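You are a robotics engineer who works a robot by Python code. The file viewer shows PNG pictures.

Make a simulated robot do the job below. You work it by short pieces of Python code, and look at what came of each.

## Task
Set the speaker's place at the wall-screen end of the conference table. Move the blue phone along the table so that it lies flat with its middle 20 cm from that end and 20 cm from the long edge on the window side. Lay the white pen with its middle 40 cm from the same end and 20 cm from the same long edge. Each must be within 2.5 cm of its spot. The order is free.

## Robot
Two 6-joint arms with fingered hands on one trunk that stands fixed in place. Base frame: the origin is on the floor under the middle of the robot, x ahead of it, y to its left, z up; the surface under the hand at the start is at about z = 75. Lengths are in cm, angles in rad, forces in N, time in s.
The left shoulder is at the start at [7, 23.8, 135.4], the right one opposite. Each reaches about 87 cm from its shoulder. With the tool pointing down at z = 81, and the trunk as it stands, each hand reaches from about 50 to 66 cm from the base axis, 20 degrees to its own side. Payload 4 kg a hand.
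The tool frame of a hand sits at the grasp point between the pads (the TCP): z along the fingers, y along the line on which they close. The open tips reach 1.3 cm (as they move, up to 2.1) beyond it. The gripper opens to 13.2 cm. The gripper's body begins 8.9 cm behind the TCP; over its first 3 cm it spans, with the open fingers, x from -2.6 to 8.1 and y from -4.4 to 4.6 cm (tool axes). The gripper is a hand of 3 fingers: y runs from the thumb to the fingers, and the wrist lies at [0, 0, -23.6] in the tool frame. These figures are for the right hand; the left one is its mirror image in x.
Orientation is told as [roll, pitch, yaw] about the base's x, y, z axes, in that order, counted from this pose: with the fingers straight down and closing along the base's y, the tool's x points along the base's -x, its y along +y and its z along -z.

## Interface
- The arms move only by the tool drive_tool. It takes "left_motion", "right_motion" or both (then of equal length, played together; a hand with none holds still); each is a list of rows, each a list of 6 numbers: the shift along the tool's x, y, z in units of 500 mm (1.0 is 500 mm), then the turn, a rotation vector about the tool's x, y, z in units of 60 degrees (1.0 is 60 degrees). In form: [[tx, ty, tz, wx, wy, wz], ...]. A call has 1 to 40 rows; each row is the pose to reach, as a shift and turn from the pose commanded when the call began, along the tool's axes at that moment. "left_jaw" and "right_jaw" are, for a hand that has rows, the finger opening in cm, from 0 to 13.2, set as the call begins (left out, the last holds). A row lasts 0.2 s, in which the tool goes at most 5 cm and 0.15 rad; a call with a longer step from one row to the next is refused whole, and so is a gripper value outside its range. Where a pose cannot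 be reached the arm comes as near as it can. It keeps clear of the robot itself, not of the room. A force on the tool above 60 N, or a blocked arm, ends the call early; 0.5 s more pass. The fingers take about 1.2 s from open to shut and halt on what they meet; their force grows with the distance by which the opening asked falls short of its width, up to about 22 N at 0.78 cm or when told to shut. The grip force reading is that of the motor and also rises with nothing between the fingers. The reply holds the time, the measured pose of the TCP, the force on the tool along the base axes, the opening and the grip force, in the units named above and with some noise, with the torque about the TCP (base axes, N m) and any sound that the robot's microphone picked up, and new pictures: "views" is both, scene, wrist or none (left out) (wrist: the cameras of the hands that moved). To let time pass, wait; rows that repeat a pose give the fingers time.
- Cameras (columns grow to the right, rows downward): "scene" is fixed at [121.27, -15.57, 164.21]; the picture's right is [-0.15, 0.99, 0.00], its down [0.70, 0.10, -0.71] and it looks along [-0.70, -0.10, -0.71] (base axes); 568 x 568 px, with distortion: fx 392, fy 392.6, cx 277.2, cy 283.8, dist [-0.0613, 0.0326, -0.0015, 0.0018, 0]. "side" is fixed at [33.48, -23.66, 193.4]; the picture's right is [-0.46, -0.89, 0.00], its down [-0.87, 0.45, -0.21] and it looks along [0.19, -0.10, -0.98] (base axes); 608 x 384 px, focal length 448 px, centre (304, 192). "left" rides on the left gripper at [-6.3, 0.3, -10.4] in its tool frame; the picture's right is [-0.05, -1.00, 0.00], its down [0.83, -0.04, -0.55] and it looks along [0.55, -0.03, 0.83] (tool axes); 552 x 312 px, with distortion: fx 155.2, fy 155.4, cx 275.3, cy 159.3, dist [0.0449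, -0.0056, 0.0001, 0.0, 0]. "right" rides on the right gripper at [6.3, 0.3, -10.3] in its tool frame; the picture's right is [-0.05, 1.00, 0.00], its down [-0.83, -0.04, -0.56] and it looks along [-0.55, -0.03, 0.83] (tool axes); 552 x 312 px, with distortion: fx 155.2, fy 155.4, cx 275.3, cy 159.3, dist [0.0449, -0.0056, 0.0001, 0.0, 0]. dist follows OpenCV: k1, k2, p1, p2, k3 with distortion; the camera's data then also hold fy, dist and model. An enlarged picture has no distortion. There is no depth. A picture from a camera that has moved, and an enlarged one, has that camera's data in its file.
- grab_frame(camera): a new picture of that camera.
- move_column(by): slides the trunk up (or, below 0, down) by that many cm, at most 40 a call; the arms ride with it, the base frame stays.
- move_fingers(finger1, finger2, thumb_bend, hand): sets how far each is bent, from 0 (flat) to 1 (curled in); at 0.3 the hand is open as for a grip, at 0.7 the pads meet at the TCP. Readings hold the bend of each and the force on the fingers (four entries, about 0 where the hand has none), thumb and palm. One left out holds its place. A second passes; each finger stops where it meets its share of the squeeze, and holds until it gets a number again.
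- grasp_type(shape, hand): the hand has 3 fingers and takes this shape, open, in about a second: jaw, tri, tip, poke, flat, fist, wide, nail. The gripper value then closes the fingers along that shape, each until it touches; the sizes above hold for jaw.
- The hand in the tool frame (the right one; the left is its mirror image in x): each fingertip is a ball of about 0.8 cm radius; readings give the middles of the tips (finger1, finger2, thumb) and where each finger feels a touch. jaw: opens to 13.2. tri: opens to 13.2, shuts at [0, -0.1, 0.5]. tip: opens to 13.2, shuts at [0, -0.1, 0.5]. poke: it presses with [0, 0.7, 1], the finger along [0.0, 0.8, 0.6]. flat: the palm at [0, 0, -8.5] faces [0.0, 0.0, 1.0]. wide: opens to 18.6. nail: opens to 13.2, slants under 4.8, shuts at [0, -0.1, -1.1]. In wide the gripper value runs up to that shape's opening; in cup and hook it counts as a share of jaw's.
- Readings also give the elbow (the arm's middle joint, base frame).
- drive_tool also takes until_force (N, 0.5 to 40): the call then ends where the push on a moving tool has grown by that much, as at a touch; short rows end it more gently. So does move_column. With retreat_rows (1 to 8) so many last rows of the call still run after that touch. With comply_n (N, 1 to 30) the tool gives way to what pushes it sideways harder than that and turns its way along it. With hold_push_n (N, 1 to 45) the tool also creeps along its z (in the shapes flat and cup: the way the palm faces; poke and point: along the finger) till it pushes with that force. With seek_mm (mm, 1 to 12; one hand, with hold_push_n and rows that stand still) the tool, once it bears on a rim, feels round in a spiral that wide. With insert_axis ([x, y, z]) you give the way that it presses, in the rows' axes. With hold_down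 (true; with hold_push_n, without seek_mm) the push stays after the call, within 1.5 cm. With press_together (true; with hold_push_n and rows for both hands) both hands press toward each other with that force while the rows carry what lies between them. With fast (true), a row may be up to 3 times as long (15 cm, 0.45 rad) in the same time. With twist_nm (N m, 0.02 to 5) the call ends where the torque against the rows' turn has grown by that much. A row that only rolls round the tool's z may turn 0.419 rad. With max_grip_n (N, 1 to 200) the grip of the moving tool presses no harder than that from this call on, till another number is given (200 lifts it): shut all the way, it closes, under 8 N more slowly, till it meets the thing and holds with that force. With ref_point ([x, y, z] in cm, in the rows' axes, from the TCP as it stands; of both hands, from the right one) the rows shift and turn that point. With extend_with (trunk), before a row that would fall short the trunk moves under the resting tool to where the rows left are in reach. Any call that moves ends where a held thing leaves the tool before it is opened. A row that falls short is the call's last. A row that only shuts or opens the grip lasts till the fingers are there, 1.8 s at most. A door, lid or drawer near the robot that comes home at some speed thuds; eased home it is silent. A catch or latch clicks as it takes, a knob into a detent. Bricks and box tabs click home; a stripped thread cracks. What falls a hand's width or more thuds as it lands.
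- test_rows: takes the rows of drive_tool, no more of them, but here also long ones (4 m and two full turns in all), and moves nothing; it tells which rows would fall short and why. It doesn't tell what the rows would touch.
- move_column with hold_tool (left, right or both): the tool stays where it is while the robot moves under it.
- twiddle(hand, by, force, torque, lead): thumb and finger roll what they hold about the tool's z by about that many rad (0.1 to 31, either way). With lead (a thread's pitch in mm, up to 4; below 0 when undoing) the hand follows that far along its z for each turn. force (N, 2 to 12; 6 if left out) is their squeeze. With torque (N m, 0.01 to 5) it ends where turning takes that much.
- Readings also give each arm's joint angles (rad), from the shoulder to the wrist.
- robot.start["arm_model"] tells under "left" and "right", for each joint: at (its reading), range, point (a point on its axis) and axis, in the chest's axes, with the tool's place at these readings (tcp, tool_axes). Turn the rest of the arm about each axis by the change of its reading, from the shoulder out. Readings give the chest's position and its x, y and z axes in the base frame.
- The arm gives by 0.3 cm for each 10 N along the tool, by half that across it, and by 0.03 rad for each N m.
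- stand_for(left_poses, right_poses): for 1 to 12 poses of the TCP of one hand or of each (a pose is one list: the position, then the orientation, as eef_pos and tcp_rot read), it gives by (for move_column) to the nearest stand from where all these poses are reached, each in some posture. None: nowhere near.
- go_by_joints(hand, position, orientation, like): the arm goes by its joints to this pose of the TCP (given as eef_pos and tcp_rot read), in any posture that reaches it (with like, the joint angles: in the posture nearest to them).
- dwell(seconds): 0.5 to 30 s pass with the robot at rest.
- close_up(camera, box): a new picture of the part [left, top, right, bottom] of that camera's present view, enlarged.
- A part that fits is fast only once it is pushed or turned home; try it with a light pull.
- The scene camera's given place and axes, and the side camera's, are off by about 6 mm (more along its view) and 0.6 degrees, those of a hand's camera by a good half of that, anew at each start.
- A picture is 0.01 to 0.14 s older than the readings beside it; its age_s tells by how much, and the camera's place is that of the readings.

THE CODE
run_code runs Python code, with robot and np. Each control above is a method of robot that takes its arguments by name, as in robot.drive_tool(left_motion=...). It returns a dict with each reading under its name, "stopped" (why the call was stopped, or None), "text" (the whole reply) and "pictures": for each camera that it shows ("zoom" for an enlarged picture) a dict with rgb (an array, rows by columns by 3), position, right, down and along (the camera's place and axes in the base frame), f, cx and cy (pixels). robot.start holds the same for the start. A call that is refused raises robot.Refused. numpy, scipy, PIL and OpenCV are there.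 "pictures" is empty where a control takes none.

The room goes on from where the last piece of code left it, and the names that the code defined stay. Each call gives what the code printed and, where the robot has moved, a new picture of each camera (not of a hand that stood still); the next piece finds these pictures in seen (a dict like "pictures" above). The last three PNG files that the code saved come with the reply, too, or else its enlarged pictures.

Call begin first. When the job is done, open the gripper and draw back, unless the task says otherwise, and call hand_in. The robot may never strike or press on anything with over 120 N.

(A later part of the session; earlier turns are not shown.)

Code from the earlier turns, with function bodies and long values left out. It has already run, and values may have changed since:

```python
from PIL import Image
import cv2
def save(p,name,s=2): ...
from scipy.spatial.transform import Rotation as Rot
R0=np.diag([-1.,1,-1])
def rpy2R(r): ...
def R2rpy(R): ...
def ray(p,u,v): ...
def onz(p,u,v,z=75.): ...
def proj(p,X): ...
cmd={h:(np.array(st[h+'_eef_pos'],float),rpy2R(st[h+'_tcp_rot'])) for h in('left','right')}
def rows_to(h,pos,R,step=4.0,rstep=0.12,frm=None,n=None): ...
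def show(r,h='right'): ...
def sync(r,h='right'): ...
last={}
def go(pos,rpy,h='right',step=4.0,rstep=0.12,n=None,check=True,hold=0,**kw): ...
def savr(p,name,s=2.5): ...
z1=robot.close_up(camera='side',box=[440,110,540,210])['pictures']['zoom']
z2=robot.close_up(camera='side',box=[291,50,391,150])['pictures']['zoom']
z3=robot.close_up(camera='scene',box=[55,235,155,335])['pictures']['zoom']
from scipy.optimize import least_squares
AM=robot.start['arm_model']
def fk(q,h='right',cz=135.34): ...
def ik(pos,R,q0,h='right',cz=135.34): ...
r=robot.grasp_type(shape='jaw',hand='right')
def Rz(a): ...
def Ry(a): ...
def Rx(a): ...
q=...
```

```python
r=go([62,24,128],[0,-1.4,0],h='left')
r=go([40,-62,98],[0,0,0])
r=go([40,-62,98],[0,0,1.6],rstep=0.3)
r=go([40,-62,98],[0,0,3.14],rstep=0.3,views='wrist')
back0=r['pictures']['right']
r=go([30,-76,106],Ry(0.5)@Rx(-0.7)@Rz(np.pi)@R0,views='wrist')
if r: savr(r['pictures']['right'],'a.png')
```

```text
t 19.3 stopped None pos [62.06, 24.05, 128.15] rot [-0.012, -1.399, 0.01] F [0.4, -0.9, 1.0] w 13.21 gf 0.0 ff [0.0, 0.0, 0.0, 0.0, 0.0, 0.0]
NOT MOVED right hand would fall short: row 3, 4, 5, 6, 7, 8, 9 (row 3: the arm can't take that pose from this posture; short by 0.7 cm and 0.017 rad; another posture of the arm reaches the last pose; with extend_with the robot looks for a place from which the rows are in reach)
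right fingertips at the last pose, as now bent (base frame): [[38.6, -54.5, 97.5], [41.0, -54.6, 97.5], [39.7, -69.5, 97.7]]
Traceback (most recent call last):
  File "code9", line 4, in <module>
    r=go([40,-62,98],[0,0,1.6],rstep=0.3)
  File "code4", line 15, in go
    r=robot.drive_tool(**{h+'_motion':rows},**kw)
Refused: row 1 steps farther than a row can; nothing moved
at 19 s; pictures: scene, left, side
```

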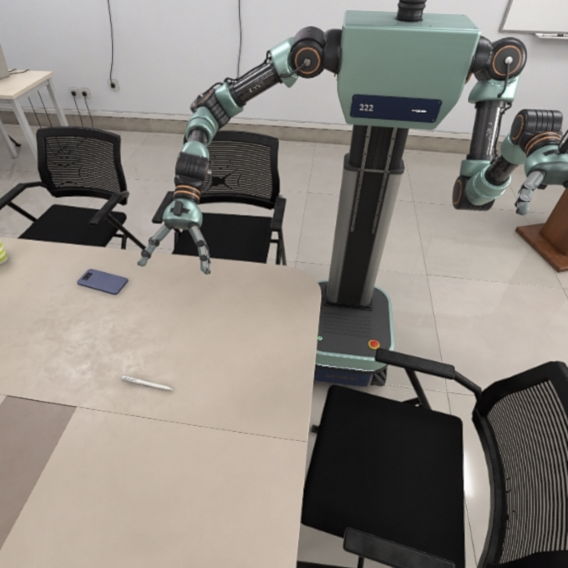

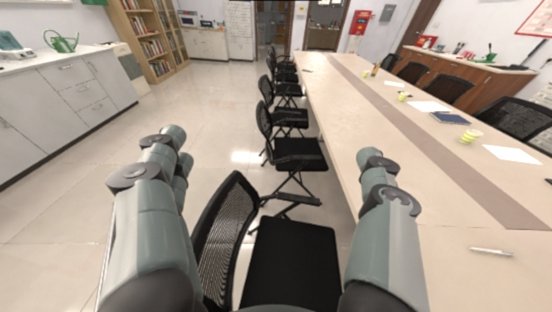

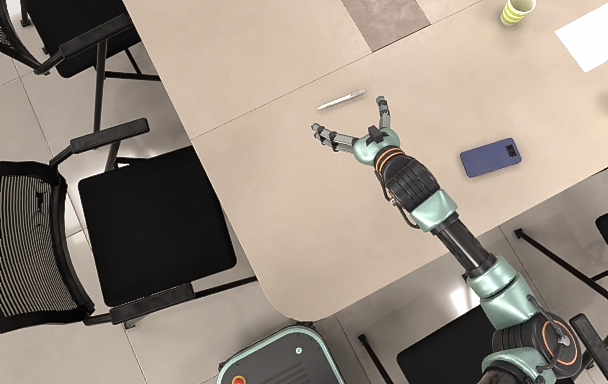

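```python
def go(pos,rpy,h='right',step=4.0,rstep=0.12,n=None,check=True,hold=0,**kw):
    R=rpy2R(rpy) if np.shape(rpy)==(3,) else rpy
    rows=rows_to(h,pos,R,step,rstep,n=n)
    rows+= [rows[-1]]*hold
    if check:
        t=robot.test_rows(**{h+'_motion':rows})['text']
        if 'every row is in reach' not in t:
            raise RuntimeError('NOT MOVED '+t)
    r=robot.drive_tool(**{h+'_motion':rows},**kw)
    if r['stopped'] or kw.get('hold_push_n'): sync(r,h)
    else: cmd[h]=(np.array(pos,float),R)
    last['r']=r
    show(r,h); return r
r=go([39.5,-48,95],[0,0,0])
r=go([38,-60,97],[0,0,1.6],rstep=0.14)
r=go([35,-65,99],[0,0,3.14],rstep=0.14,views='wrist')
back0=r['pictures']['right']
r=go([30,-72,102],Ry(0.5)@Rx(-0.55)@Rz(np.pi)@R0,views='wrist')
savr(r['pictures']['right'],'a.png')
```

```text
t 21.4 stopped None pos [39.27, -47.93, 95.02] rot [-0.001, -0.001, 0.0] F [-0.6, -0.6, 0.6] w 13.19 gf 0.2 ff [0.0, 0.1, 0.0, 0.0, 0.0, 0.0]
Traceback (most recent call last):
  File "code10", line 16, in <module>
    r=go([38,-60,97],[0,0,1.6],rstep=0.14)
  File "code10", line 9, in go
    raise RuntimeError('NOT MOVED '+t)
RuntimeError: NOT MOVED right hand would fall short: row 10, 11, 12 (row 10: the arm can't take that pose from this posture; short by 1.2 cm and 0.14 rad; the last pose is in reach with the trunk moved by 5.0 cm; with extend_with the robot looks for a place from which the rows are in reach)
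right fingertips at the last pose, as now bent (base frame): [[30.4, -61.4, 96.5], [30.3, -59.0, 96.5], [45.3, -59.7, 96.7]]
at 21 s; pictures: scene, right, side
```

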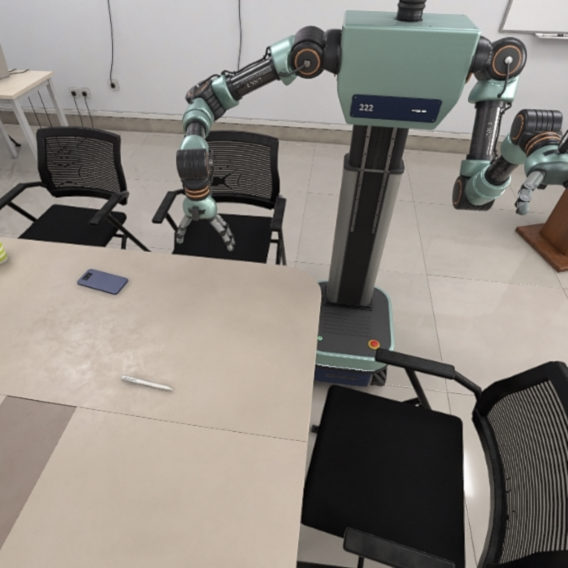

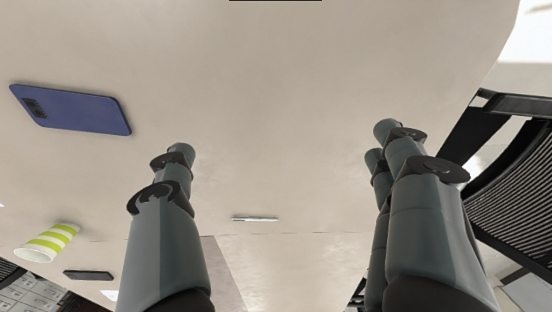

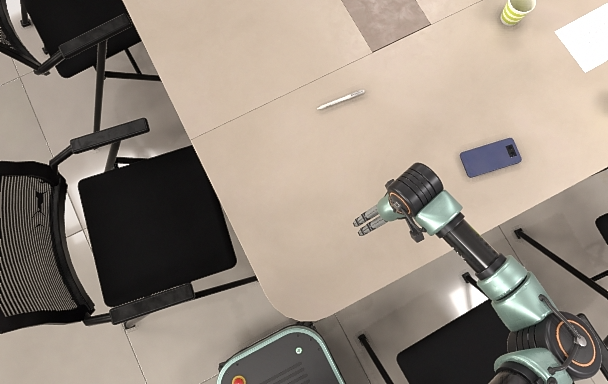

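```python
r=go([44,-52,95],[0,0,1.6],rstep=0.14)
r=go([44,-56,95],[0,0,3.14],rstep=0.14,views='wrist')
back0=r['pictures']['right']
r=go([31,-72,100],Ry(0.5)@Rx(-0.55)@Rz(np.pi)@R0,views='wrist')
savr(r['pictures']['right'],'a.png')
```

```text
t 24.2 stopped None pos [43.81, -51.97, 94.88] rot [0.002, -0.004, 1.597] F [-0.2, 0.4, 0.6] w 13.19 gf 0.1 ff [0.0, 0.1, 0.1, 0.0, 0.0, 0.0]
t 26.9 stopped None pos [43.66, -56.08, 95.29] rot [-0.003, 0.006, -3.141] F [0.1, 0.0, 0.2] w 13.19 gf 0.1 ff [0.0, 0.1, 0.0, 0.0, 0.0, 0.1]
t 28.8 stopped None pos [30.99, -72.0, 100.11] rot [0.547, -0.495, 3.14] F [0.1, 0.2, -1.0] w 13.19 gf 0.2 ff [0.0, 0.0, 0.1, 0.0, 0.0, 0.0]
at 29 s; pictures: scene, right, side, a.png
```

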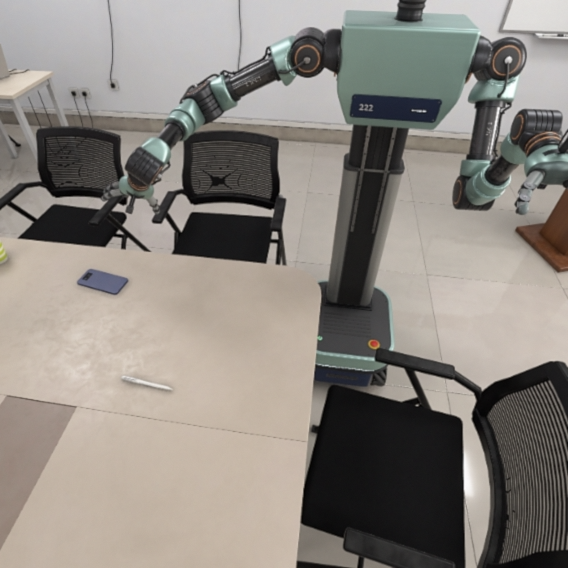

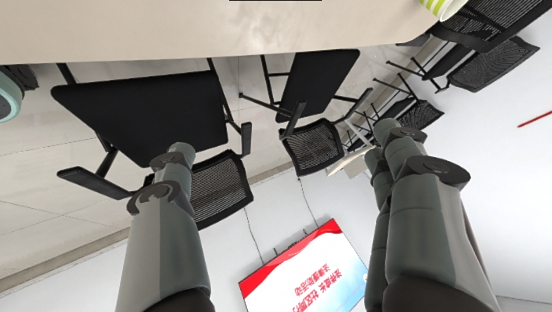

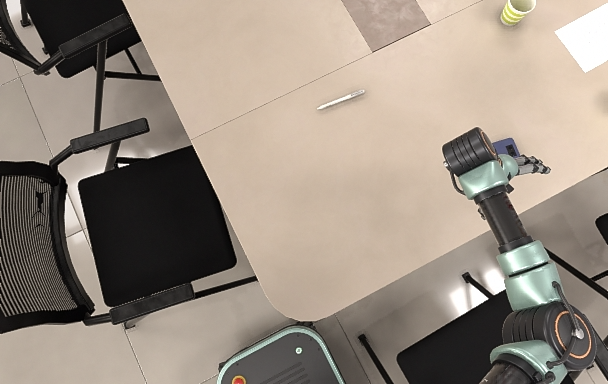

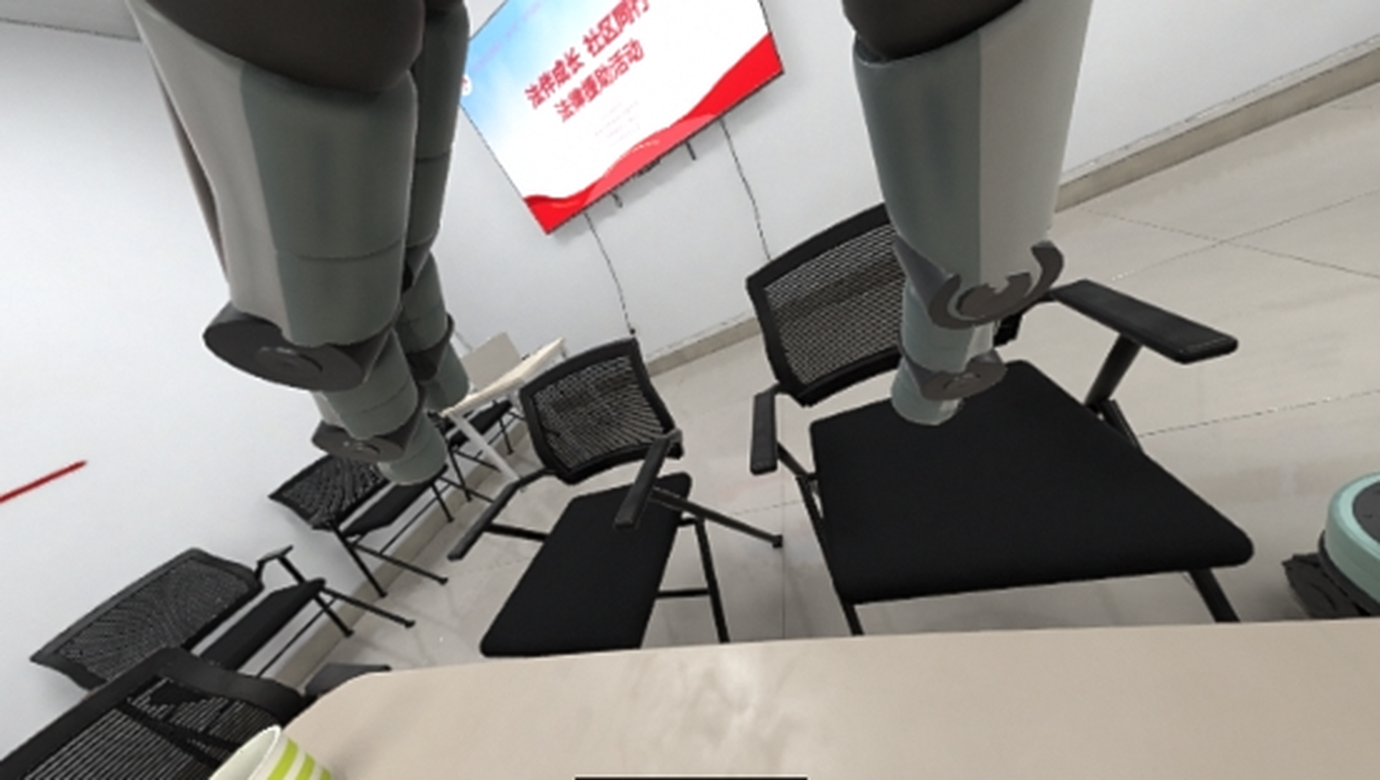

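```python
r=go([44,-56,95],[0,0,3.14],views='wrist')
back1=r['pictures']['right']
r=go([46,-40,92],[0,0,1.57],rstep=0.14,views='wrist')
side1=r['pictures']['right']
savr(back1,'a.png');savr(side1,'b.png')
qn=r['right_joint angles'];print(qn)
tipT=np.array([0,7.4,0.5])
def pose_tip(tip,yaw,th,t=None):
    R=Rz(yaw)@Rx(-th)@R0
    return np.array(tip,float)-R@(tipT if t is None else t),R
for cz in (115,110,105):
    print('cz',cz)
    for name,tip,yaw,ths,q6 in [('ph',[41.8,-82.5,76.7],-0.175,(0.7,0.8,0.9),1.8),('ph2',[43,-60,76.7],-0.175,(0.5,0.7),1.8),('ph3',[44.9,-31.5,76.7],-0.175,(0.3,0.5,0.7),1.8),('pen',[77.5,-56.8,75.9],1.48,(1.0,1.1,1.2),0.2),('pen',[77.5,-57.5,75.9],1.2,(1.0,1.1),0.2),('pen2',[60,-55,75.9],1.48,(0.6,0.9,),0.2)]:
        for th in ths:
            p,R=pose_tip(tip,yaw,th)
            q,e=ik(p,R,[0.1,1.0,0,1.2,-2.0,1.2,q6],cz=cz)
            print(name,yaw,th,q,round(e,2),'elbow',fk(q,cz=cz)[2][3])
```

```text
t 30.6 stopped None pos [43.77, -55.72, 95.25] rot [-0.001, 0.003, 3.137] F [-0.5, 0.0, 0.5] w 13.19 gf 0.0 ff [0.1, 0.0, 0.0, 0.0, 0.0, 0.0]
t 34.0 stopped None pos [45.82, -40.09, 92.05] rot [0.003, -0.002, 1.566] F [0.0, 0.1, 0.4] w 13.19 gf 0.0 ff [0.0, 0.0, 0.0, 0.1, 0.0, 0.0]
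[0.173, 0.56, 0.0, 1.712, -2.56, 1.862, 0.084]
cz 115
ph -0.175 0.7 [ 0.46  1.04  0.    0.81 -2.86  1.25  1.19] 2.39 elbow [ 16.78 -51.41 101.98]
ph -0.175 0.8 [ 0.31  1.08  0.    0.96 -2.86  1.27  1.31] 3.08 elbow [ 14.45 -51.98 101.65]
ph -0.175 0.9 [ 0.17  1.13  0.    1.09 -2.86  1.28  1.43] 4.09 elbow [ 12.25 -52.67 102.08]
ph2 -0.175 0.5 [ 0.16  1.02  0.    1.51 -2.64  1.75  1.62] 0.0 elbow [ 12.56 -50.97  98.91]
ph2 -0.175 0.7 [ 0.12  0.96  0.    1.63 -2.86  1.82  1.65] 1.07 elbow [ 12.15 -49.94  97.18]
ph3 -0.175 0.3 [ 0.11  0.51  0.    1.98 -2.85  2.01  1.82] 5.11 elbow [ 12.99 -39.36  87.62]
ph3 -0.175 0.5 [ 0.05  0.59  0.    2.07 -2.86  2.01  1.84] 9.02 elbow [ 11.22 -41.59  88.66]
ph3 -0.175 0.7 [-0.03  0.69  0.    2.17 -2.86  2.01  1.87] 13.48 elbow [  9.35 -44.24  90.41]
pen 1.48 1.0 [ 1.11  0.5   0.    0.19 -2.18  0.49 -0.9 ] 1.95 elbow [ 33.5  -38.97 105.23]
pen 1.48 1.1 [ 1.07  0.5   0.    0.19 -1.91  0.44 -1.14] 0.99 elbow [ 33.   -39.21 104.31]
pen 1.48 1.2 [ 1.03  0.51  0.    0.19 -1.58  0.42 -1.44] 0.29 elbow [ 32.45 -39.37 103.28]
pen 1.2 1.0 [ 1.12  0.44  0.    0.19 -2.77  0.35 -0.21] 1.22 elbow [ 34.29 -37.45 105.16]
pen 1.2 1.1 [ 1.08  0.44  0.    0.19 -2.62  0.23 -0.34] 0.07 elbow [ 33.94 -37.4  104.19]
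pen2 1.48 0.6 [ 0.57  0.69  0.    1.13 -2.45  1.19 -0.2 ] 0.0 elbow [ 22.84 -44.03  95.85]
pen2 1.48 0.9 [ 0.23  0.84  0.    1.41 -2.28  0.79 -0.05] 0.0 elbow [ 14.71 -47.62  94.99]
cz 110
ph -0.175 0.7 [ 0.51  1.09  0.    0.87 -2.86  1.35  1.15] 1.87 elbow [ 16.84 -52.07  98.52]
ph -0.175 0.8 [ 0.37  1.12  0.    1.01 -2.86  1.36  1.27] 2.34 elbow [ 14.73 -52.58  98.19]
ph -0.175 0.9 [ 0.22  1.17  0.    1.13 -2.86  1.37  1.39] 3.1 elbow [ 12.66 -53.22  98.57]
ph2 -0.175 0.5 [ 0.2   1.1   0.    1.57 -2.55  1.83  1.63] 0.0 elbow [ 12.7  -52.34  96.54]
ph2 -0.175 0.7 [ 0.21  0.98  0.    1.67 -2.86  1.93  1.6 ] 0.2 elbow [ 13.53 -50.43  93.39]
ph3 -0.175 0.3 [ 0.09  0.85  0.    2.13 -2.4   2.01  2.09] 6.73 elbow [ 11.81 -47.77  89.27]
ph3 -0.175 0.5 [ 0.02  0.9   0.    2.23 -2.5   2.01  2.09] 10.62 elbow [ 10.28 -48.9   90.33]
ph3 -0.175 0.7 [-0.02  0.75  0.    2.24 -2.86  2.01  1.88] 14.4 elbow [  9.43 -45.65  86.66]
pen 1.48 1.0 [ 1.19  0.51  0.    0.19 -2.29  0.57 -0.82] 0.69 elbow [ 34.02 -39.4  102.6 ]
pen 1.48 1.1 [ 1.02  0.53  0.    0.43 -2.17  0.56 -0.8 ] 0.0 elbow [ 32.03 -39.96  98.18]
pen 1.48 1.2 [ 0.87  0.55  0.    0.6  -2.05  0.5  -0.82] 0.0 elbow [ 29.81 -40.49  94.89]
pen 1.2 1.0 [ 1.14  0.46  0.    0.3  -2.83  0.49 -0.14] 0.0 elbow [ 34.32 -37.88 100.86]
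pen 1.2 1.1 [ 0.93  0.47  0.    0.61 -2.84  0.5  -0.02] 0.0 elbow [ 31.57 -38.36  95.45]
pen2 1.48 0.6 [ 0.61  0.72  0.    1.2  -2.44  1.3  -0.16] 0.0 elbow [ 23.26 -44.95  92.24]
pen2 1.48 0.9 [ 0.25  0.92  0.    1.49 -2.26  0.88  0.03] 0.0 elbow [ 14.74 -49.23  92.09]
cz 105
ph -0.175 0.7 [ 0.57  1.13  0.    0.92 -2.86  1.44  1.11] 1.75 elbow [ 16.9  -52.65  95.12]
ph -0.175 0.8 [ 0.43  1.16  0.    1.05 -2.86  1.45  1.22] 2.0 elbow [ 15.03 -53.11  94.78]
ph -0.175 0.9 [ 0.3   1.21  0.    1.16 -2.86  1.45  1.33] 2.51 elbow [ 13.13 -53.66  95.07]
ph2 -0.175 0.5 [ 0.27  1.16  0.    1.6  -2.49  1.92  1.61] 0.0 elbow [ 13.22 -53.15  93.7 ]
ph2 -0.175 0.7 [ 0.27  1.06  0.    1.71 -2.8   2.01  1.57] 0.42 elbow [ 14.04 -51.62  90.71]
ph3 -0.175 0.3 [ 0.14  1.05  0.    2.21 -2.15  2.01  2.23] 7.41 elbow [ 12.14 -51.55  89.8 ]
ph3 -0.175 0.5 [ 0.08  1.16  0.    2.31 -2.19  2.01  2.28] 11.04 elbow [ 10.9  -53.15  92.7 ]
ph3 -0.175 0.7 [ 0.01  1.29  0.    2.4  -2.22  2.01  2.33] 14.68 elbow [ 10.   -54.54  96.35]
pen 1.48 1.0 [ 1.18  0.53  0.    0.36 -2.42  0.7  -0.65] 0.0 elbow [ 33.69 -39.88  97.45]
pen 1.48 1.1 [ 0.98  0.56  0.    0.63 -2.33  0.68 -0.58] 0.0 elbow [ 31.24 -40.72  92.6 ]
pen 1.48 1.2 [ 0.86  0.58  0.    0.77 -2.22  0.6  -0.59] 0.0 elbow [ 29.22 -41.35  90.  ]
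pen 1.2 1.0 [ 1.08  0.48  0.    0.56 -2.86  0.69 -0.06] 0.17 elbow [ 33.42 -38.59  94.45]
pen 1.2 1.1 [ 0.93  0.5   0.    0.76 -2.86  0.65  0.02] 0.04 elbow [ 31.34 -39.04  90.77]
pen2 1.48 0.6 [ 0.69  0.75  0.    1.25 -2.44  1.41 -0.14] 0.0 elbow [ 24.18 -45.53  88.89]
pen2 1.48 0.9 [ 0.31  0.99  0.    1.54 -2.22  0.97  0.08] 0.0 elbow [ 15.16 -50.45  89.17]
at 34 s; pictures: scene, right, side, a.png, b.png
```

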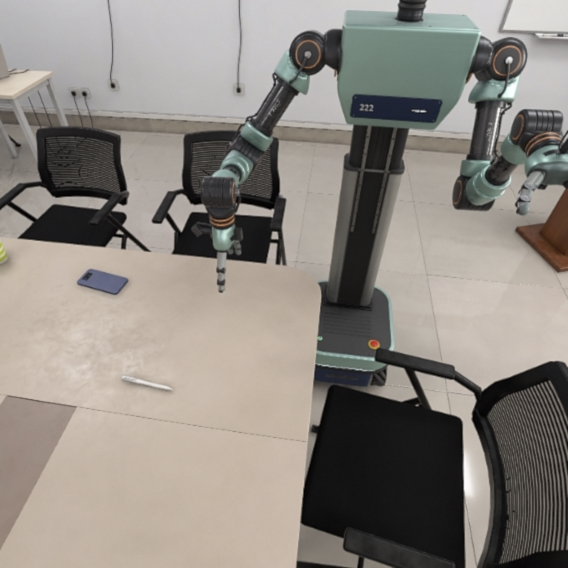

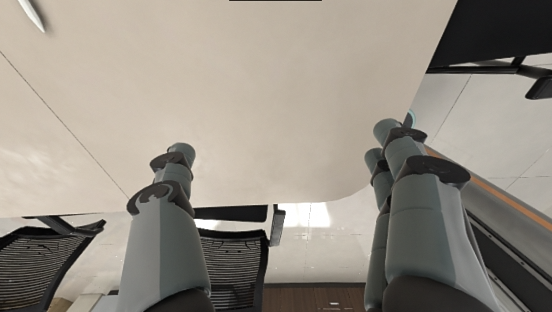

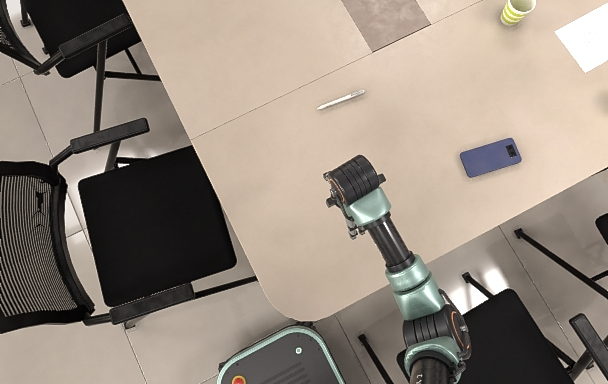

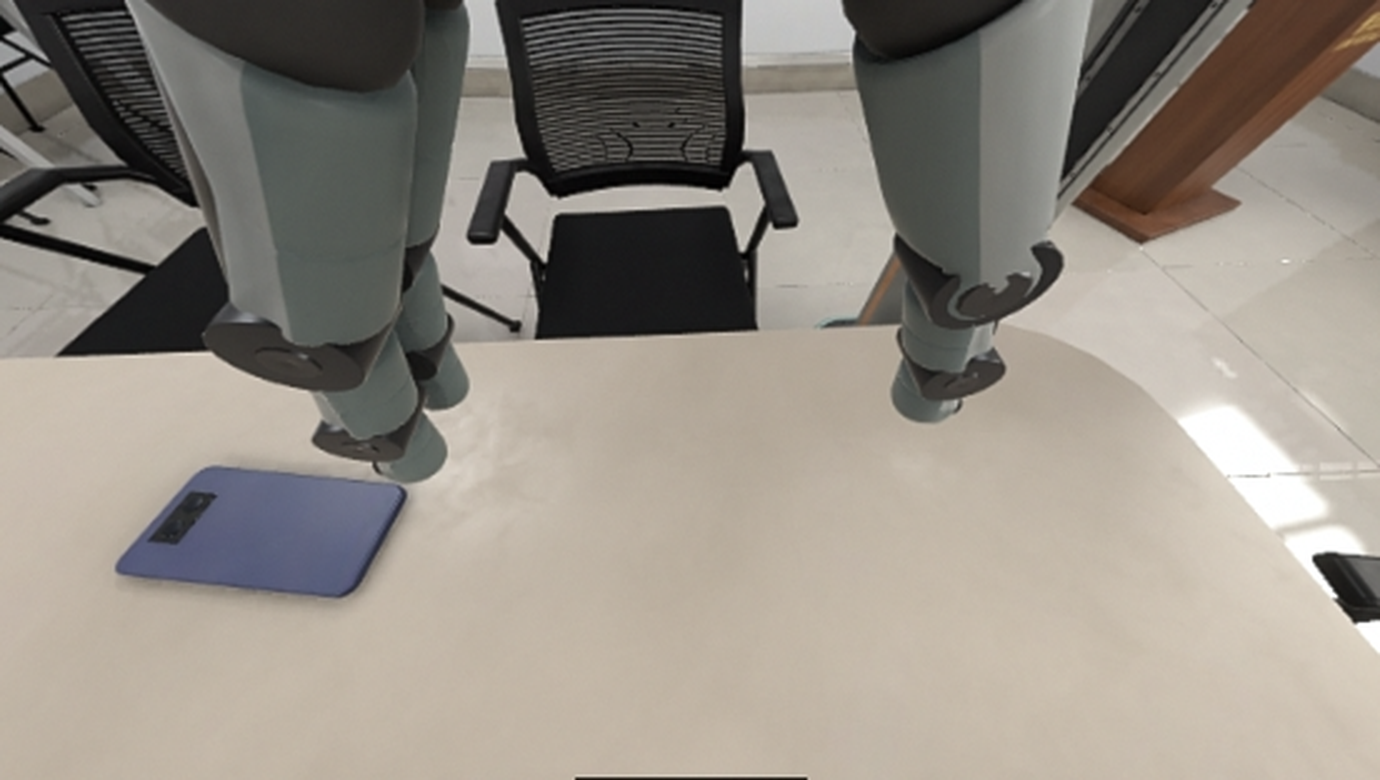

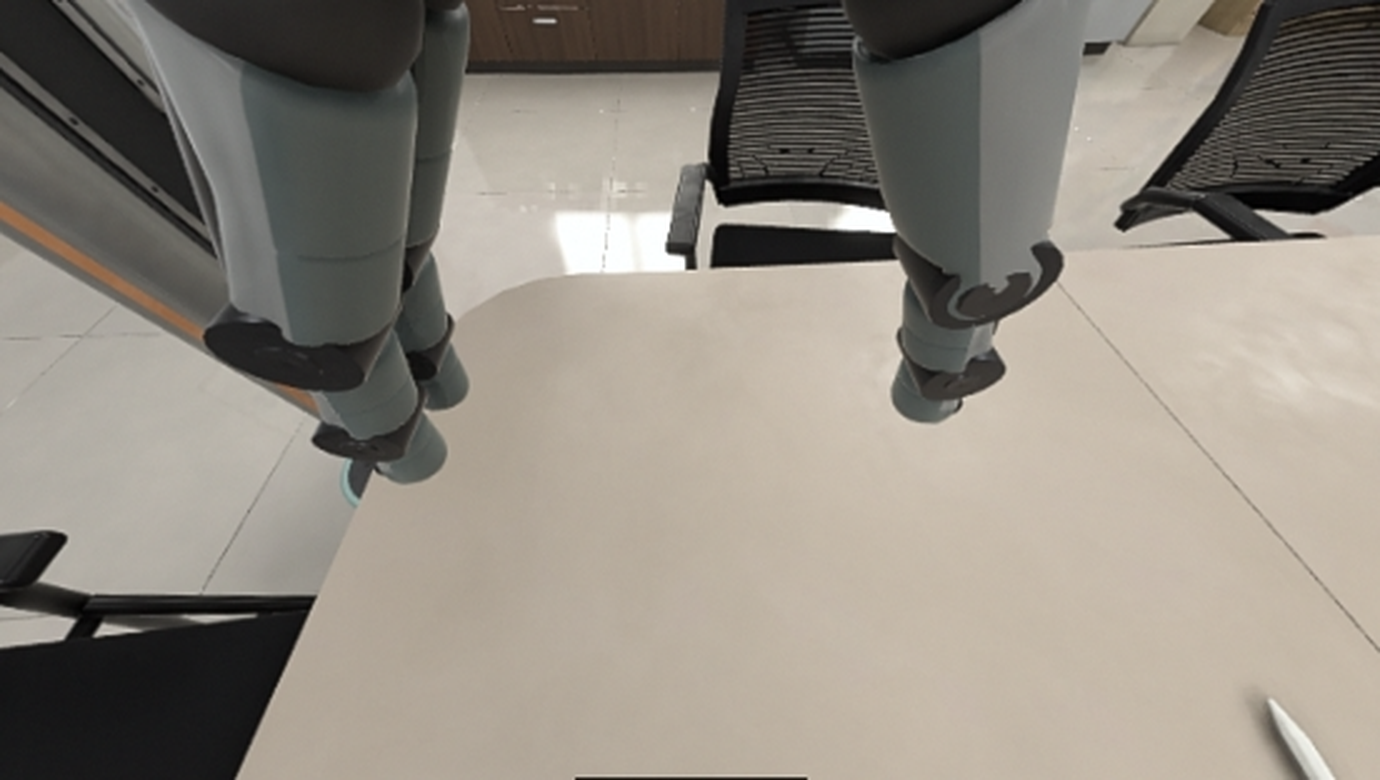

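```python
def un(p,u,v,s=2.5):  # pixel of a saved rotated picture -> original
    return 551-((u+.5)/s-.5), 311-((v+.5)/s-.5)
print('back1',[onz(back1,*un(back1,*q)).round(1).tolist() for q in [(20,361),(200,353),(540,338),(750,330),(880,325),(1200,441),(1300,558),(1375,649)]])
print('side1',[onz(side1,*un(side1,*q)).round(1).tolist() for q in [(620,273),(800,264),(1200,244),(1370,237),(360,505),(300,630),(240,770)]])
rg=np.array(AM['right']['range']);idx=[0,1,3,4,5,6]
def marg(q): return np.min(np.minimum(q-rg[:,0],rg[:,1]-q)[idx])
for cz in (120,115,110):
  for yaw in (-0.175,0.1,0.3,0.5):
    for th in (0.65,0.8):
      out=[];q=[0.3,1.0,0,1.0,-2.5,1.2,1.2]
      for tip in ([41.8,-82.5,76.7],[44,-70,76.7],[46,-58,76.7]):
        p,R=pose_tip(tip,yaw,th);q,e=ik(p,R,q,cz=cz);w=fk(q,cz=cz)[2][5]
        out.append(f"e{e:.1f} m{marg(q):.2f} q1 {q[1]:.2f} el{q[3]:.2f} rad{np.hypot(w[0]-6.9,w[2]-cz):.0f}")
      print(cz,yaw,th,out)
```

```text
back1 [[24.1, -115.6, 75.0], [24.0, -100.9, 75.0], [23.7, -69.8, 75.0], [23.9, -48.3, 75.0], [24.1, -34.9, 75.0], [38.1, -13.7, 75.0], [46.8, -13.8, 75.0], [51.9, -14.0, 75.0]]
side1 [[39.8, -14.0, 75.0], [58.8, -13.8, 75.0], [99.8, -14.0, 75.0], [116.4, -14.3, 75.0], [23.1, -36.9, 75.0], [22.8, -44.0, 75.0], [23.0, -49.6, 75.0]]
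120 -0.175 0.65 ['e3.0 m0.00 q1 0.99 el0.65 rad38', 'e1.5 m0.00 q1 0.94 el1.17 rad42', 'e3.3 m0.00 q1 0.86 el1.54 rad42']
120 -0.175 0.8 ['e4.2 m0.00 q1 1.03 el0.90 rad38', 'e4.0 m0.00 q1 1.01 el1.35 rad40', 'e6.3 m0.00 q1 0.94 el1.67 rad39']
120 0.1 0.65 ['e0.7 m0.00 q1 0.96 el0.52 rad39', 'e0.0 m0.03 q1 0.95 el1.20 rad41', 'e1.9 m0.00 q1 0.88 el1.58 rad41']
120 0.1 0.8 ['e1.4 m0.00 q1 1.01 el0.84 rad38', 'e1.9 m0.00 q1 1.02 el1.38 rad40', 'e4.8 m0.00 q1 0.97 el1.71 rad39']
120 0.3 0.65 ['e0.0 m0.13 q1 0.97 el0.50 rad38', 'e0.0 m0.15 q1 1.02 el1.26 rad40', 'e0.7 m0.00 q1 0.88 el1.60 rad41']
120 0.3 0.8 ['e0.0 m0.08 q1 1.02 el0.84 rad38', 'e0.3 m0.00 q1 1.03 el1.40 rad39', 'e3.4 m0.00 q1 1.00 el1.73 rad38']
120 0.5 0.65 ['e0.0 m0.34 q1 1.01 el0.55 rad36', 'e0.0 m0.28 q1 1.08 el1.29 rad38', 'e0.0 m0.05 q1 0.92 el1.62 rad40']
120 0.5 0.8 ['e0.0 m0.30 q1 1.08 el0.88 rad36', 'e0.0 m0.10 q1 1.13 el1.43 rad38', 'e1.9 m0.00 q1 1.01 el1.74 rad38']
115 -0.175 0.65 ['e2.2 m0.00 q1 1.03 el0.73 rad37', 'e0.5 m0.00 q1 0.98 el1.22 rad41', 'e2.2 m0.00 q1 0.90 el1.59 rad41']
115 -0.175 0.8 ['e3.1 m0.00 q1 1.08 el0.96 rad37', 'e2.7 m0.00 q1 1.05 el1.40 rad39', 'e5.1 m0.00 q1 0.97 el1.72 rad39']
115 0.1 0.65 ['e0.0 m0.01 q1 1.01 el0.63 rad37', 'e0.0 m0.12 q1 1.05 el1.30 rad39', 'e0.7 m0.00 q1 0.91 el1.63 rad40']
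115 0.1 0.8 ['e0.2 m0.00 q1 1.06 el0.92 rad37', 'e0.4 m0.00 q1 1.06 el1.43 rad39', 'e3.3 m0.00 q1 1.01 el1.77 rad38']
115 0.3 0.65 ['e0.0 m0.21 q1 1.06 el0.71 rad35', 'e0.0 m0.26 q1 1.14 el1.35 rad37', 'e0.0 m0.05 q1 0.95 el1.67 rad39']
115 0.3 0.8 ['e0.0 m0.19 q1 1.13 el0.98 rad35', 'e0.0 m0.11 q1 1.17 el1.49 rad37', 'e1.8 m0.00 q1 1.03 el1.80 rad37']
115 0.5 0.65 ['e0.0 m0.41 q1 1.10 el0.74 rad34', 'e0.0 m0.41 q1 1.23 el1.38 rad36', 'e0.0 m0.17 q1 1.05 el1.71 rad38']
115 0.5 0.8 ['e0.0 m0.41 q1 1.22 el1.01 rad33', 'e0.0 m0.27 q1 1.35 el1.53 rad35', 'e0.1 m0.00 q1 1.05 el1.82 rad37']
110 -0.175 0.65 ['e1.8 m0.00 q1 1.07 el0.80 rad36', 'e0.0 m0.01 q1 1.01 el1.27 rad40', 'e1.5 m0.00 q1 0.92 el1.63 rad40']
110 -0.175 0.8 ['e2.3 m0.00 q1 1.12 el1.01 rad36', 'e1.8 m0.00 q1 1.08 el1.44 rad39', 'e4.3 m0.00 q1 1.00 el1.76 rad38']
110 0.1 0.65 ['e0.0 m0.06 q1 1.07 el0.75 rad35', 'e0.0 m0.21 q1 1.14 el1.37 rad37', 'e0.0 m0.01 q1 0.94 el1.67 rad39']
110 0.1 0.8 ['e0.0 m0.06 q1 1.13 el1.00 rad35', 'e0.0 m0.07 q1 1.14 el1.49 rad38', 'e2.2 m0.00 q1 1.02 el1.81 rad37']
110 0.3 0.65 ['e0.0 m0.26 q1 1.13 el0.82 rad34', 'e0.0 m0.38 q1 1.26 el1.42 rad36', 'e0.0 m0.15 q1 1.04 el1.73 rad38']
110 0.3 0.8 ['e0.0 m0.29 q1 1.25 el1.07 rad33', 'e0.0 m0.28 q1 1.35 el1.56 rad35', 'e0.5 m0.00 q1 1.04 el1.84 rad37']
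110 0.5 0.65 ['e0.0 m0.47 q1 1.19 el0.85 rad32', 'e0.0 m0.59 q1 1.43 el1.44 rad34', 'e0.0 m0.30 q1 1.18 el1.77 rad36']
110 0.5 0.8 ['e0.0 m0.56 q1 1.38 el1.10 rad31', 'e1.0 m0.44 q1 1.57 el1.55 rad34', 'e0.0 m0.47 q1 1.94 el1.88 rad35']
at 34 s; pictures: none, as the robot has not moved
```

```python
r=go([48,-54,97],Rz(0.4)@Rx(-0.25)@R0)
p,R=pose_tip([42,-82.3,103],0.4,0.68);print(p)
r=go(p,R);print(r['right_joint angles'],r['right_fingertips'])
r=robot.move_column(by=-20);show(r);sync(r);sync(r,'left');print(r['chest position'],r['left_eef_pos'],r['left_elbow'],r['right_elbow'])
```

```text
t 37.2 stopped None pos [47.86, -54.12, 97.07] rot [-0.252, 0.001, 0.398] F [-0.3, 0.3, -0.5] w 13.19 gf 0.1 ff [0.1, 0.1, 0.0, 0.1, 0.0, 0.0]
[ 44.12 -87.31 108.04]
t 40.2 stopped None pos [43.69, -87.31, 108.28] rot [-0.681, -0.001, 0.402] F [0.5, 0.3, 0.4] w 13.19 gf 0.0 ff [0.0, 0.0, 0.0, 0.0, 0.0, 0.1]
[0.257, 1.257, 0.0, 0.976, -2.395, 1.065, 0.709] [[1.23, 7.38, 0.55], [-1.16, 7.42, 0.53], [0.08, -7.54, 0.39]]
t 43.2 stopped None pos [43.61, -87.37, 88.27] rot [-0.681, -0.001, 0.402] F [0.3, 0.3, 0.5] w 13.19 gf 0.0 ff [0.0, 0.0, 0.0, 0.0, 0.0, 0.0]
[0.25, -0.17, 115.47] [62.03, 24.11, 108.22] [20.66, 24.63, 86.37] [12.35, -54.36, 106.94]
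at 43 s; pictures: scene, right, left, side
```

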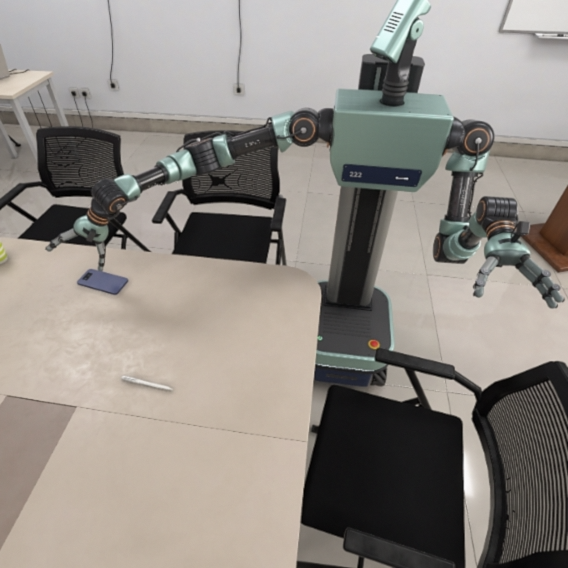

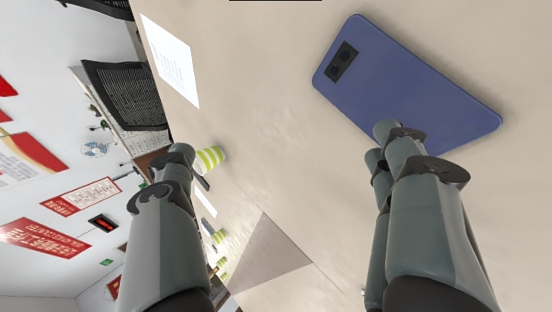

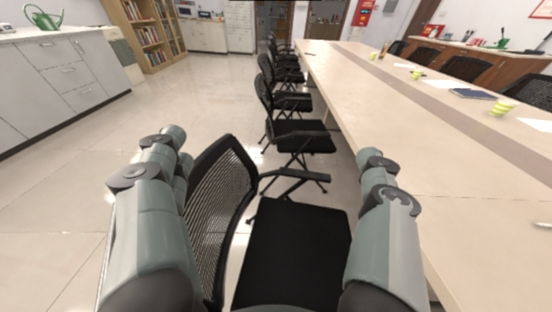

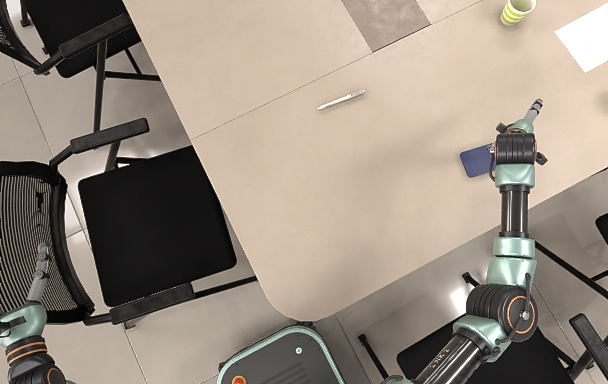

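```python
W=seen['right']
print([onz(W,*q,75.9).round(1).tolist() for q in [(356,11),(507,122),(309,83)]])
def tips(r,h='right'):
    return np.array(r[h+'_eef_pos'])+np.array(r[h+'_fingertips'])@rpy2R(r[h+'_tcp_rot']).T
print(tips(r))
Rd=cmd['right'][1]
r=go(cmd['right'][0]+[0,0,-4.5],Rd,step=2,hold=2);print(tips(r))
r=go(cmd['right'][0]+[0,0,-3.0],Rd,step=0.2,until_force=2.5,views='both');print(tips(r));print(r['text'])
```

```text
[[35.2, -90.7, 75.9], [37.9, -75.9, 75.9], [42.5, -92.3, 75.9]]
[[ 40.37 -82.89  83.2 ]
 [ 42.56 -81.92  83.19]
 [ 45.92 -93.02  92.71]]
t 44.3 stopped None pos [43.69, -87.29, 83.76] rot [-0.681, -0.001, 0.402] F [-0.2, 0.1, -0.1] w 13.19 gf 0.1 ff [0.1, 0.0, 0.1, 0.0, 0.0, 0.0]
[[ 40.45 -82.81  78.69]
 [ 42.64 -81.84  78.68]
 [ 46.   -92.94  88.2 ]]
t 47.2 stopped stopped in row 12 (right hand): the force on the tool changed by as much as was asked; the commanded pose now lies on the row's line, as far along as the tool got pos [43.59, -87.3, 81.93] rot [-0.68, 0.001, 0.401] F [0.6, 0.3, 0.5] w 13.19 gf 0.0 ff [0.0, 0.0, 0.0, 0.1, 0.0, 0.0]
[[ 40.35 -82.82  76.86]
 [ 42.62 -81.97  76.87]
 [ 45.9  -92.95  86.37]]
t: 47.2
left_eef_pos: [61.94, 24.0, 108.22]
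left_tcp_rot: [-0.015, -1.4, 0.014]
left_wrist_force: [0.2, -0.4, 0.1]
left_wrist_torque: [-0.02, -0.02, 0.0]
left_gripper_width: 13.21
left_gripper_force: 0.1
left_shape: jaw
left_bend: [0.3, 0.3, 0.3]
left_finger forces: [0.0, 0.0, 0.0, 0.0, 0.0, 0.1]
left_fingertips: [[-1.19, 7.38, 0.53], [1.18, 7.42, 0.45], [0.01, -7.55, 0.42]]
left_joint angles: [0.335, 0.033, 0.0, 2.292, 0.019, -1.225, 1.597]
left_elbow: [20.66, 24.63, 86.37]
right_eef_pos: [43.59, -87.3, 81.93]
right_tcp_rot: [-0.68, 0.001, 0.401]
right_wrist_force: [0.6, 0.3, 0.5]
right_wrist_torque: [0.01, -0.01, 0.04]
right_gripper_width: 13.19
right_gripper_force: 0.0
right_shape: jaw
right_bend: [0.3, 0.3, 0.3]
right_finger forces: [0.0, 0.0, 0.0, 0.1, 0.0, 0.0]
right_fingertips: [[1.23, 7.38, 0.55], [-1.19, 7.29, 0.61], [0.08, -7.54, 0.39]]
right_joint angles: [0.298, 1.131, 0.0, 0.857, -2.498, 0.958, 0.672]
right_elbow: [13.88, -52.59, 103.37]
right joints allow a turn about the tool's z of: [2.269, -3.665]
trunk travel left (down, up): [-60.1, 33.9]
chest position: [0.27, -0.17, 115.46]
chest axes: [[1.0, 0.0, -0.002], [0.0, 1.0, 0.0014], [0.002, -0.0014, 1.0]]
stopped in row 12 (right hand): the force on the tool changed by as much as was asked; the commanded pose now lies on the row's line, as far along as the tool got
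at 47 s; pictures: scene, right, side
```

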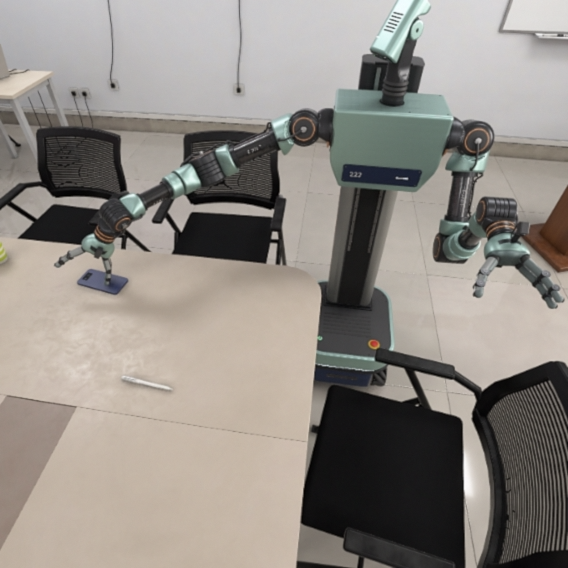

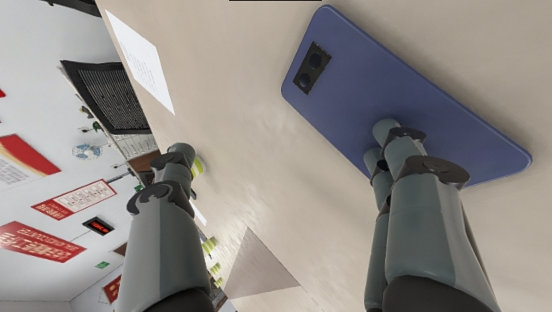

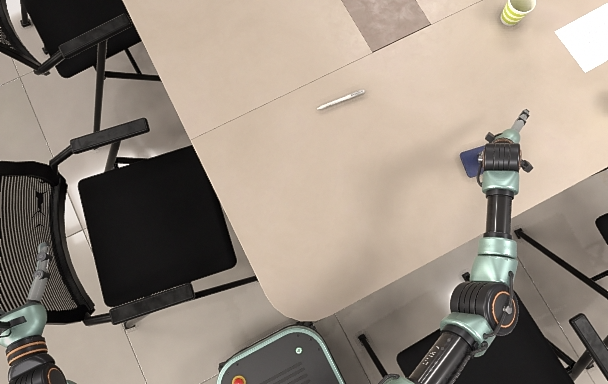

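```python
Rd=cmd['right'][1]
ax=(Rd.T@np.array([0,0,-1.])).tolist()
r=robot.drive_tool(right_motion=[[0]*6]*8,hold_push_n=5,insert_axis=ax);sync(r);show(r);print(tips(r),r['right_fingertips']);print(r['text'].split('\n')[-3:])
```

```text
t 49.2 stopped None pos [43.7, -87.32, 81.93] rot [-0.677, 0.0, 0.402] F [0.5, -0.6, 6.9] w 13.19 gf 0.1 ff [4.2, 2.1, 0.0, 0.0, 0.0, 0.2]
[[ 40.45 -82.82  76.88]
 [ 42.68 -81.86  76.77]
 [ 46.02 -92.98  86.35]] [[1.23, 7.38, 0.55], [-1.2, 7.46, 0.62], [0.08, -7.54, 0.39]]
['trunk travel left (down, up): [-60.1, 33.9]', 'chest position: [0.21, -0.07, 115.54]', 'chest axes: [[1.0, 0.0, -0.0015], [0.0, 1.0, 0.0004], [0.0015, -0.0004, 1.0]]']
at 49 s; pictures: scene, side
```

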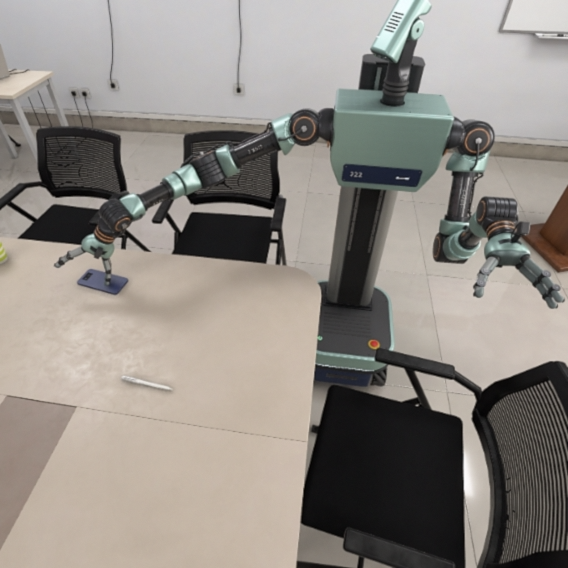

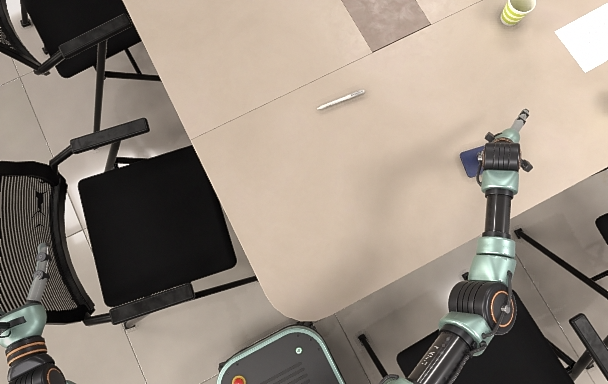

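```python
r=go(cmd['right'][0]+[0.5,4,0],cmd['right'][1],step=0.4,hold=1,hold_push_n=5,insert_axis=ax,views='both');print(tips(r),r['right_fingertips'])
```

```text
t 51.8 stopped None pos [44.12, -83.28, 81.86] rot [-0.679, 0.0, 0.404] F [-0.3, -2.3, 5.3] w 13.18 gf 0.1 ff [2.1, 2.6, 0.1, 0.1, 0.1, 0.0]
[[ 40.87 -78.8   76.8 ]
 [ 42.98 -77.77  76.75]
 [ 46.45 -88.93  86.29]] [[1.23, 7.38, 0.55], [-1.12, 7.5, 0.52], [0.08, -7.54, 0.39]]
at 52 s; pictures: scene, right, side
```

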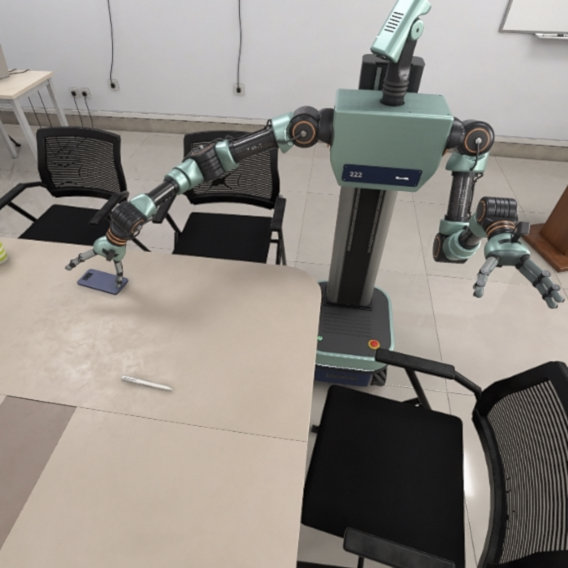

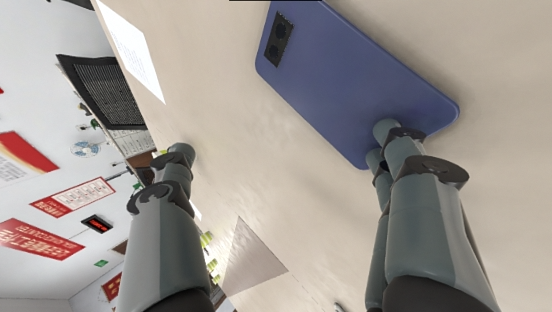

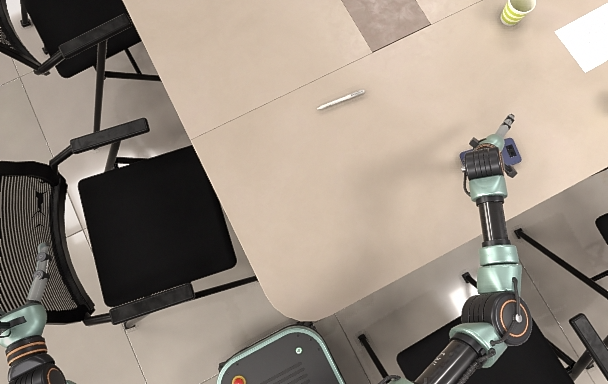

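```python
z=robot.close_up(camera='scene',box=[55,205,155,305])['pictures']['zoom'];save(z,'a.png',1.6)
W=robot.grab_frame(camera='right')['pictures']['right']
T=tips(r);print(proj(W,T),proj(z,T)*1.6)
im=cv2.resize(W['rgb'],None,fx=2.5,fy=2.5,interpolation=cv2.INTER_CUBIC)
for u,v in proj(W,T): cv2.circle(im,(int((u+.5)*2.5),int((v+.5)*2.5)),4,(255,0,0),-1)
Image.fromarray(im).save('b.png')
r=go(cmd['right'][0]+[0,0,6],cmd['right'][1],step=1.5,views='both')
```

```text
[[377.52 130.66]
 [370.11 157.69]
 [182.91 154.51]] [[589.36 673.11]
 [591.46 718.02]
 [149.93 555.73]]
t 53.1 stopped None pos [44.38, -83.38, 87.77] rot [-0.681, 0.001, 0.402] F [0.3, 0.4, -0.3] w 13.15 gf 0.0 ff [0.0, 0.0, 0.0, 0.0, 0.0, 0.0]
at 53 s; pictures: scene, right, side, a.png, b.png
```

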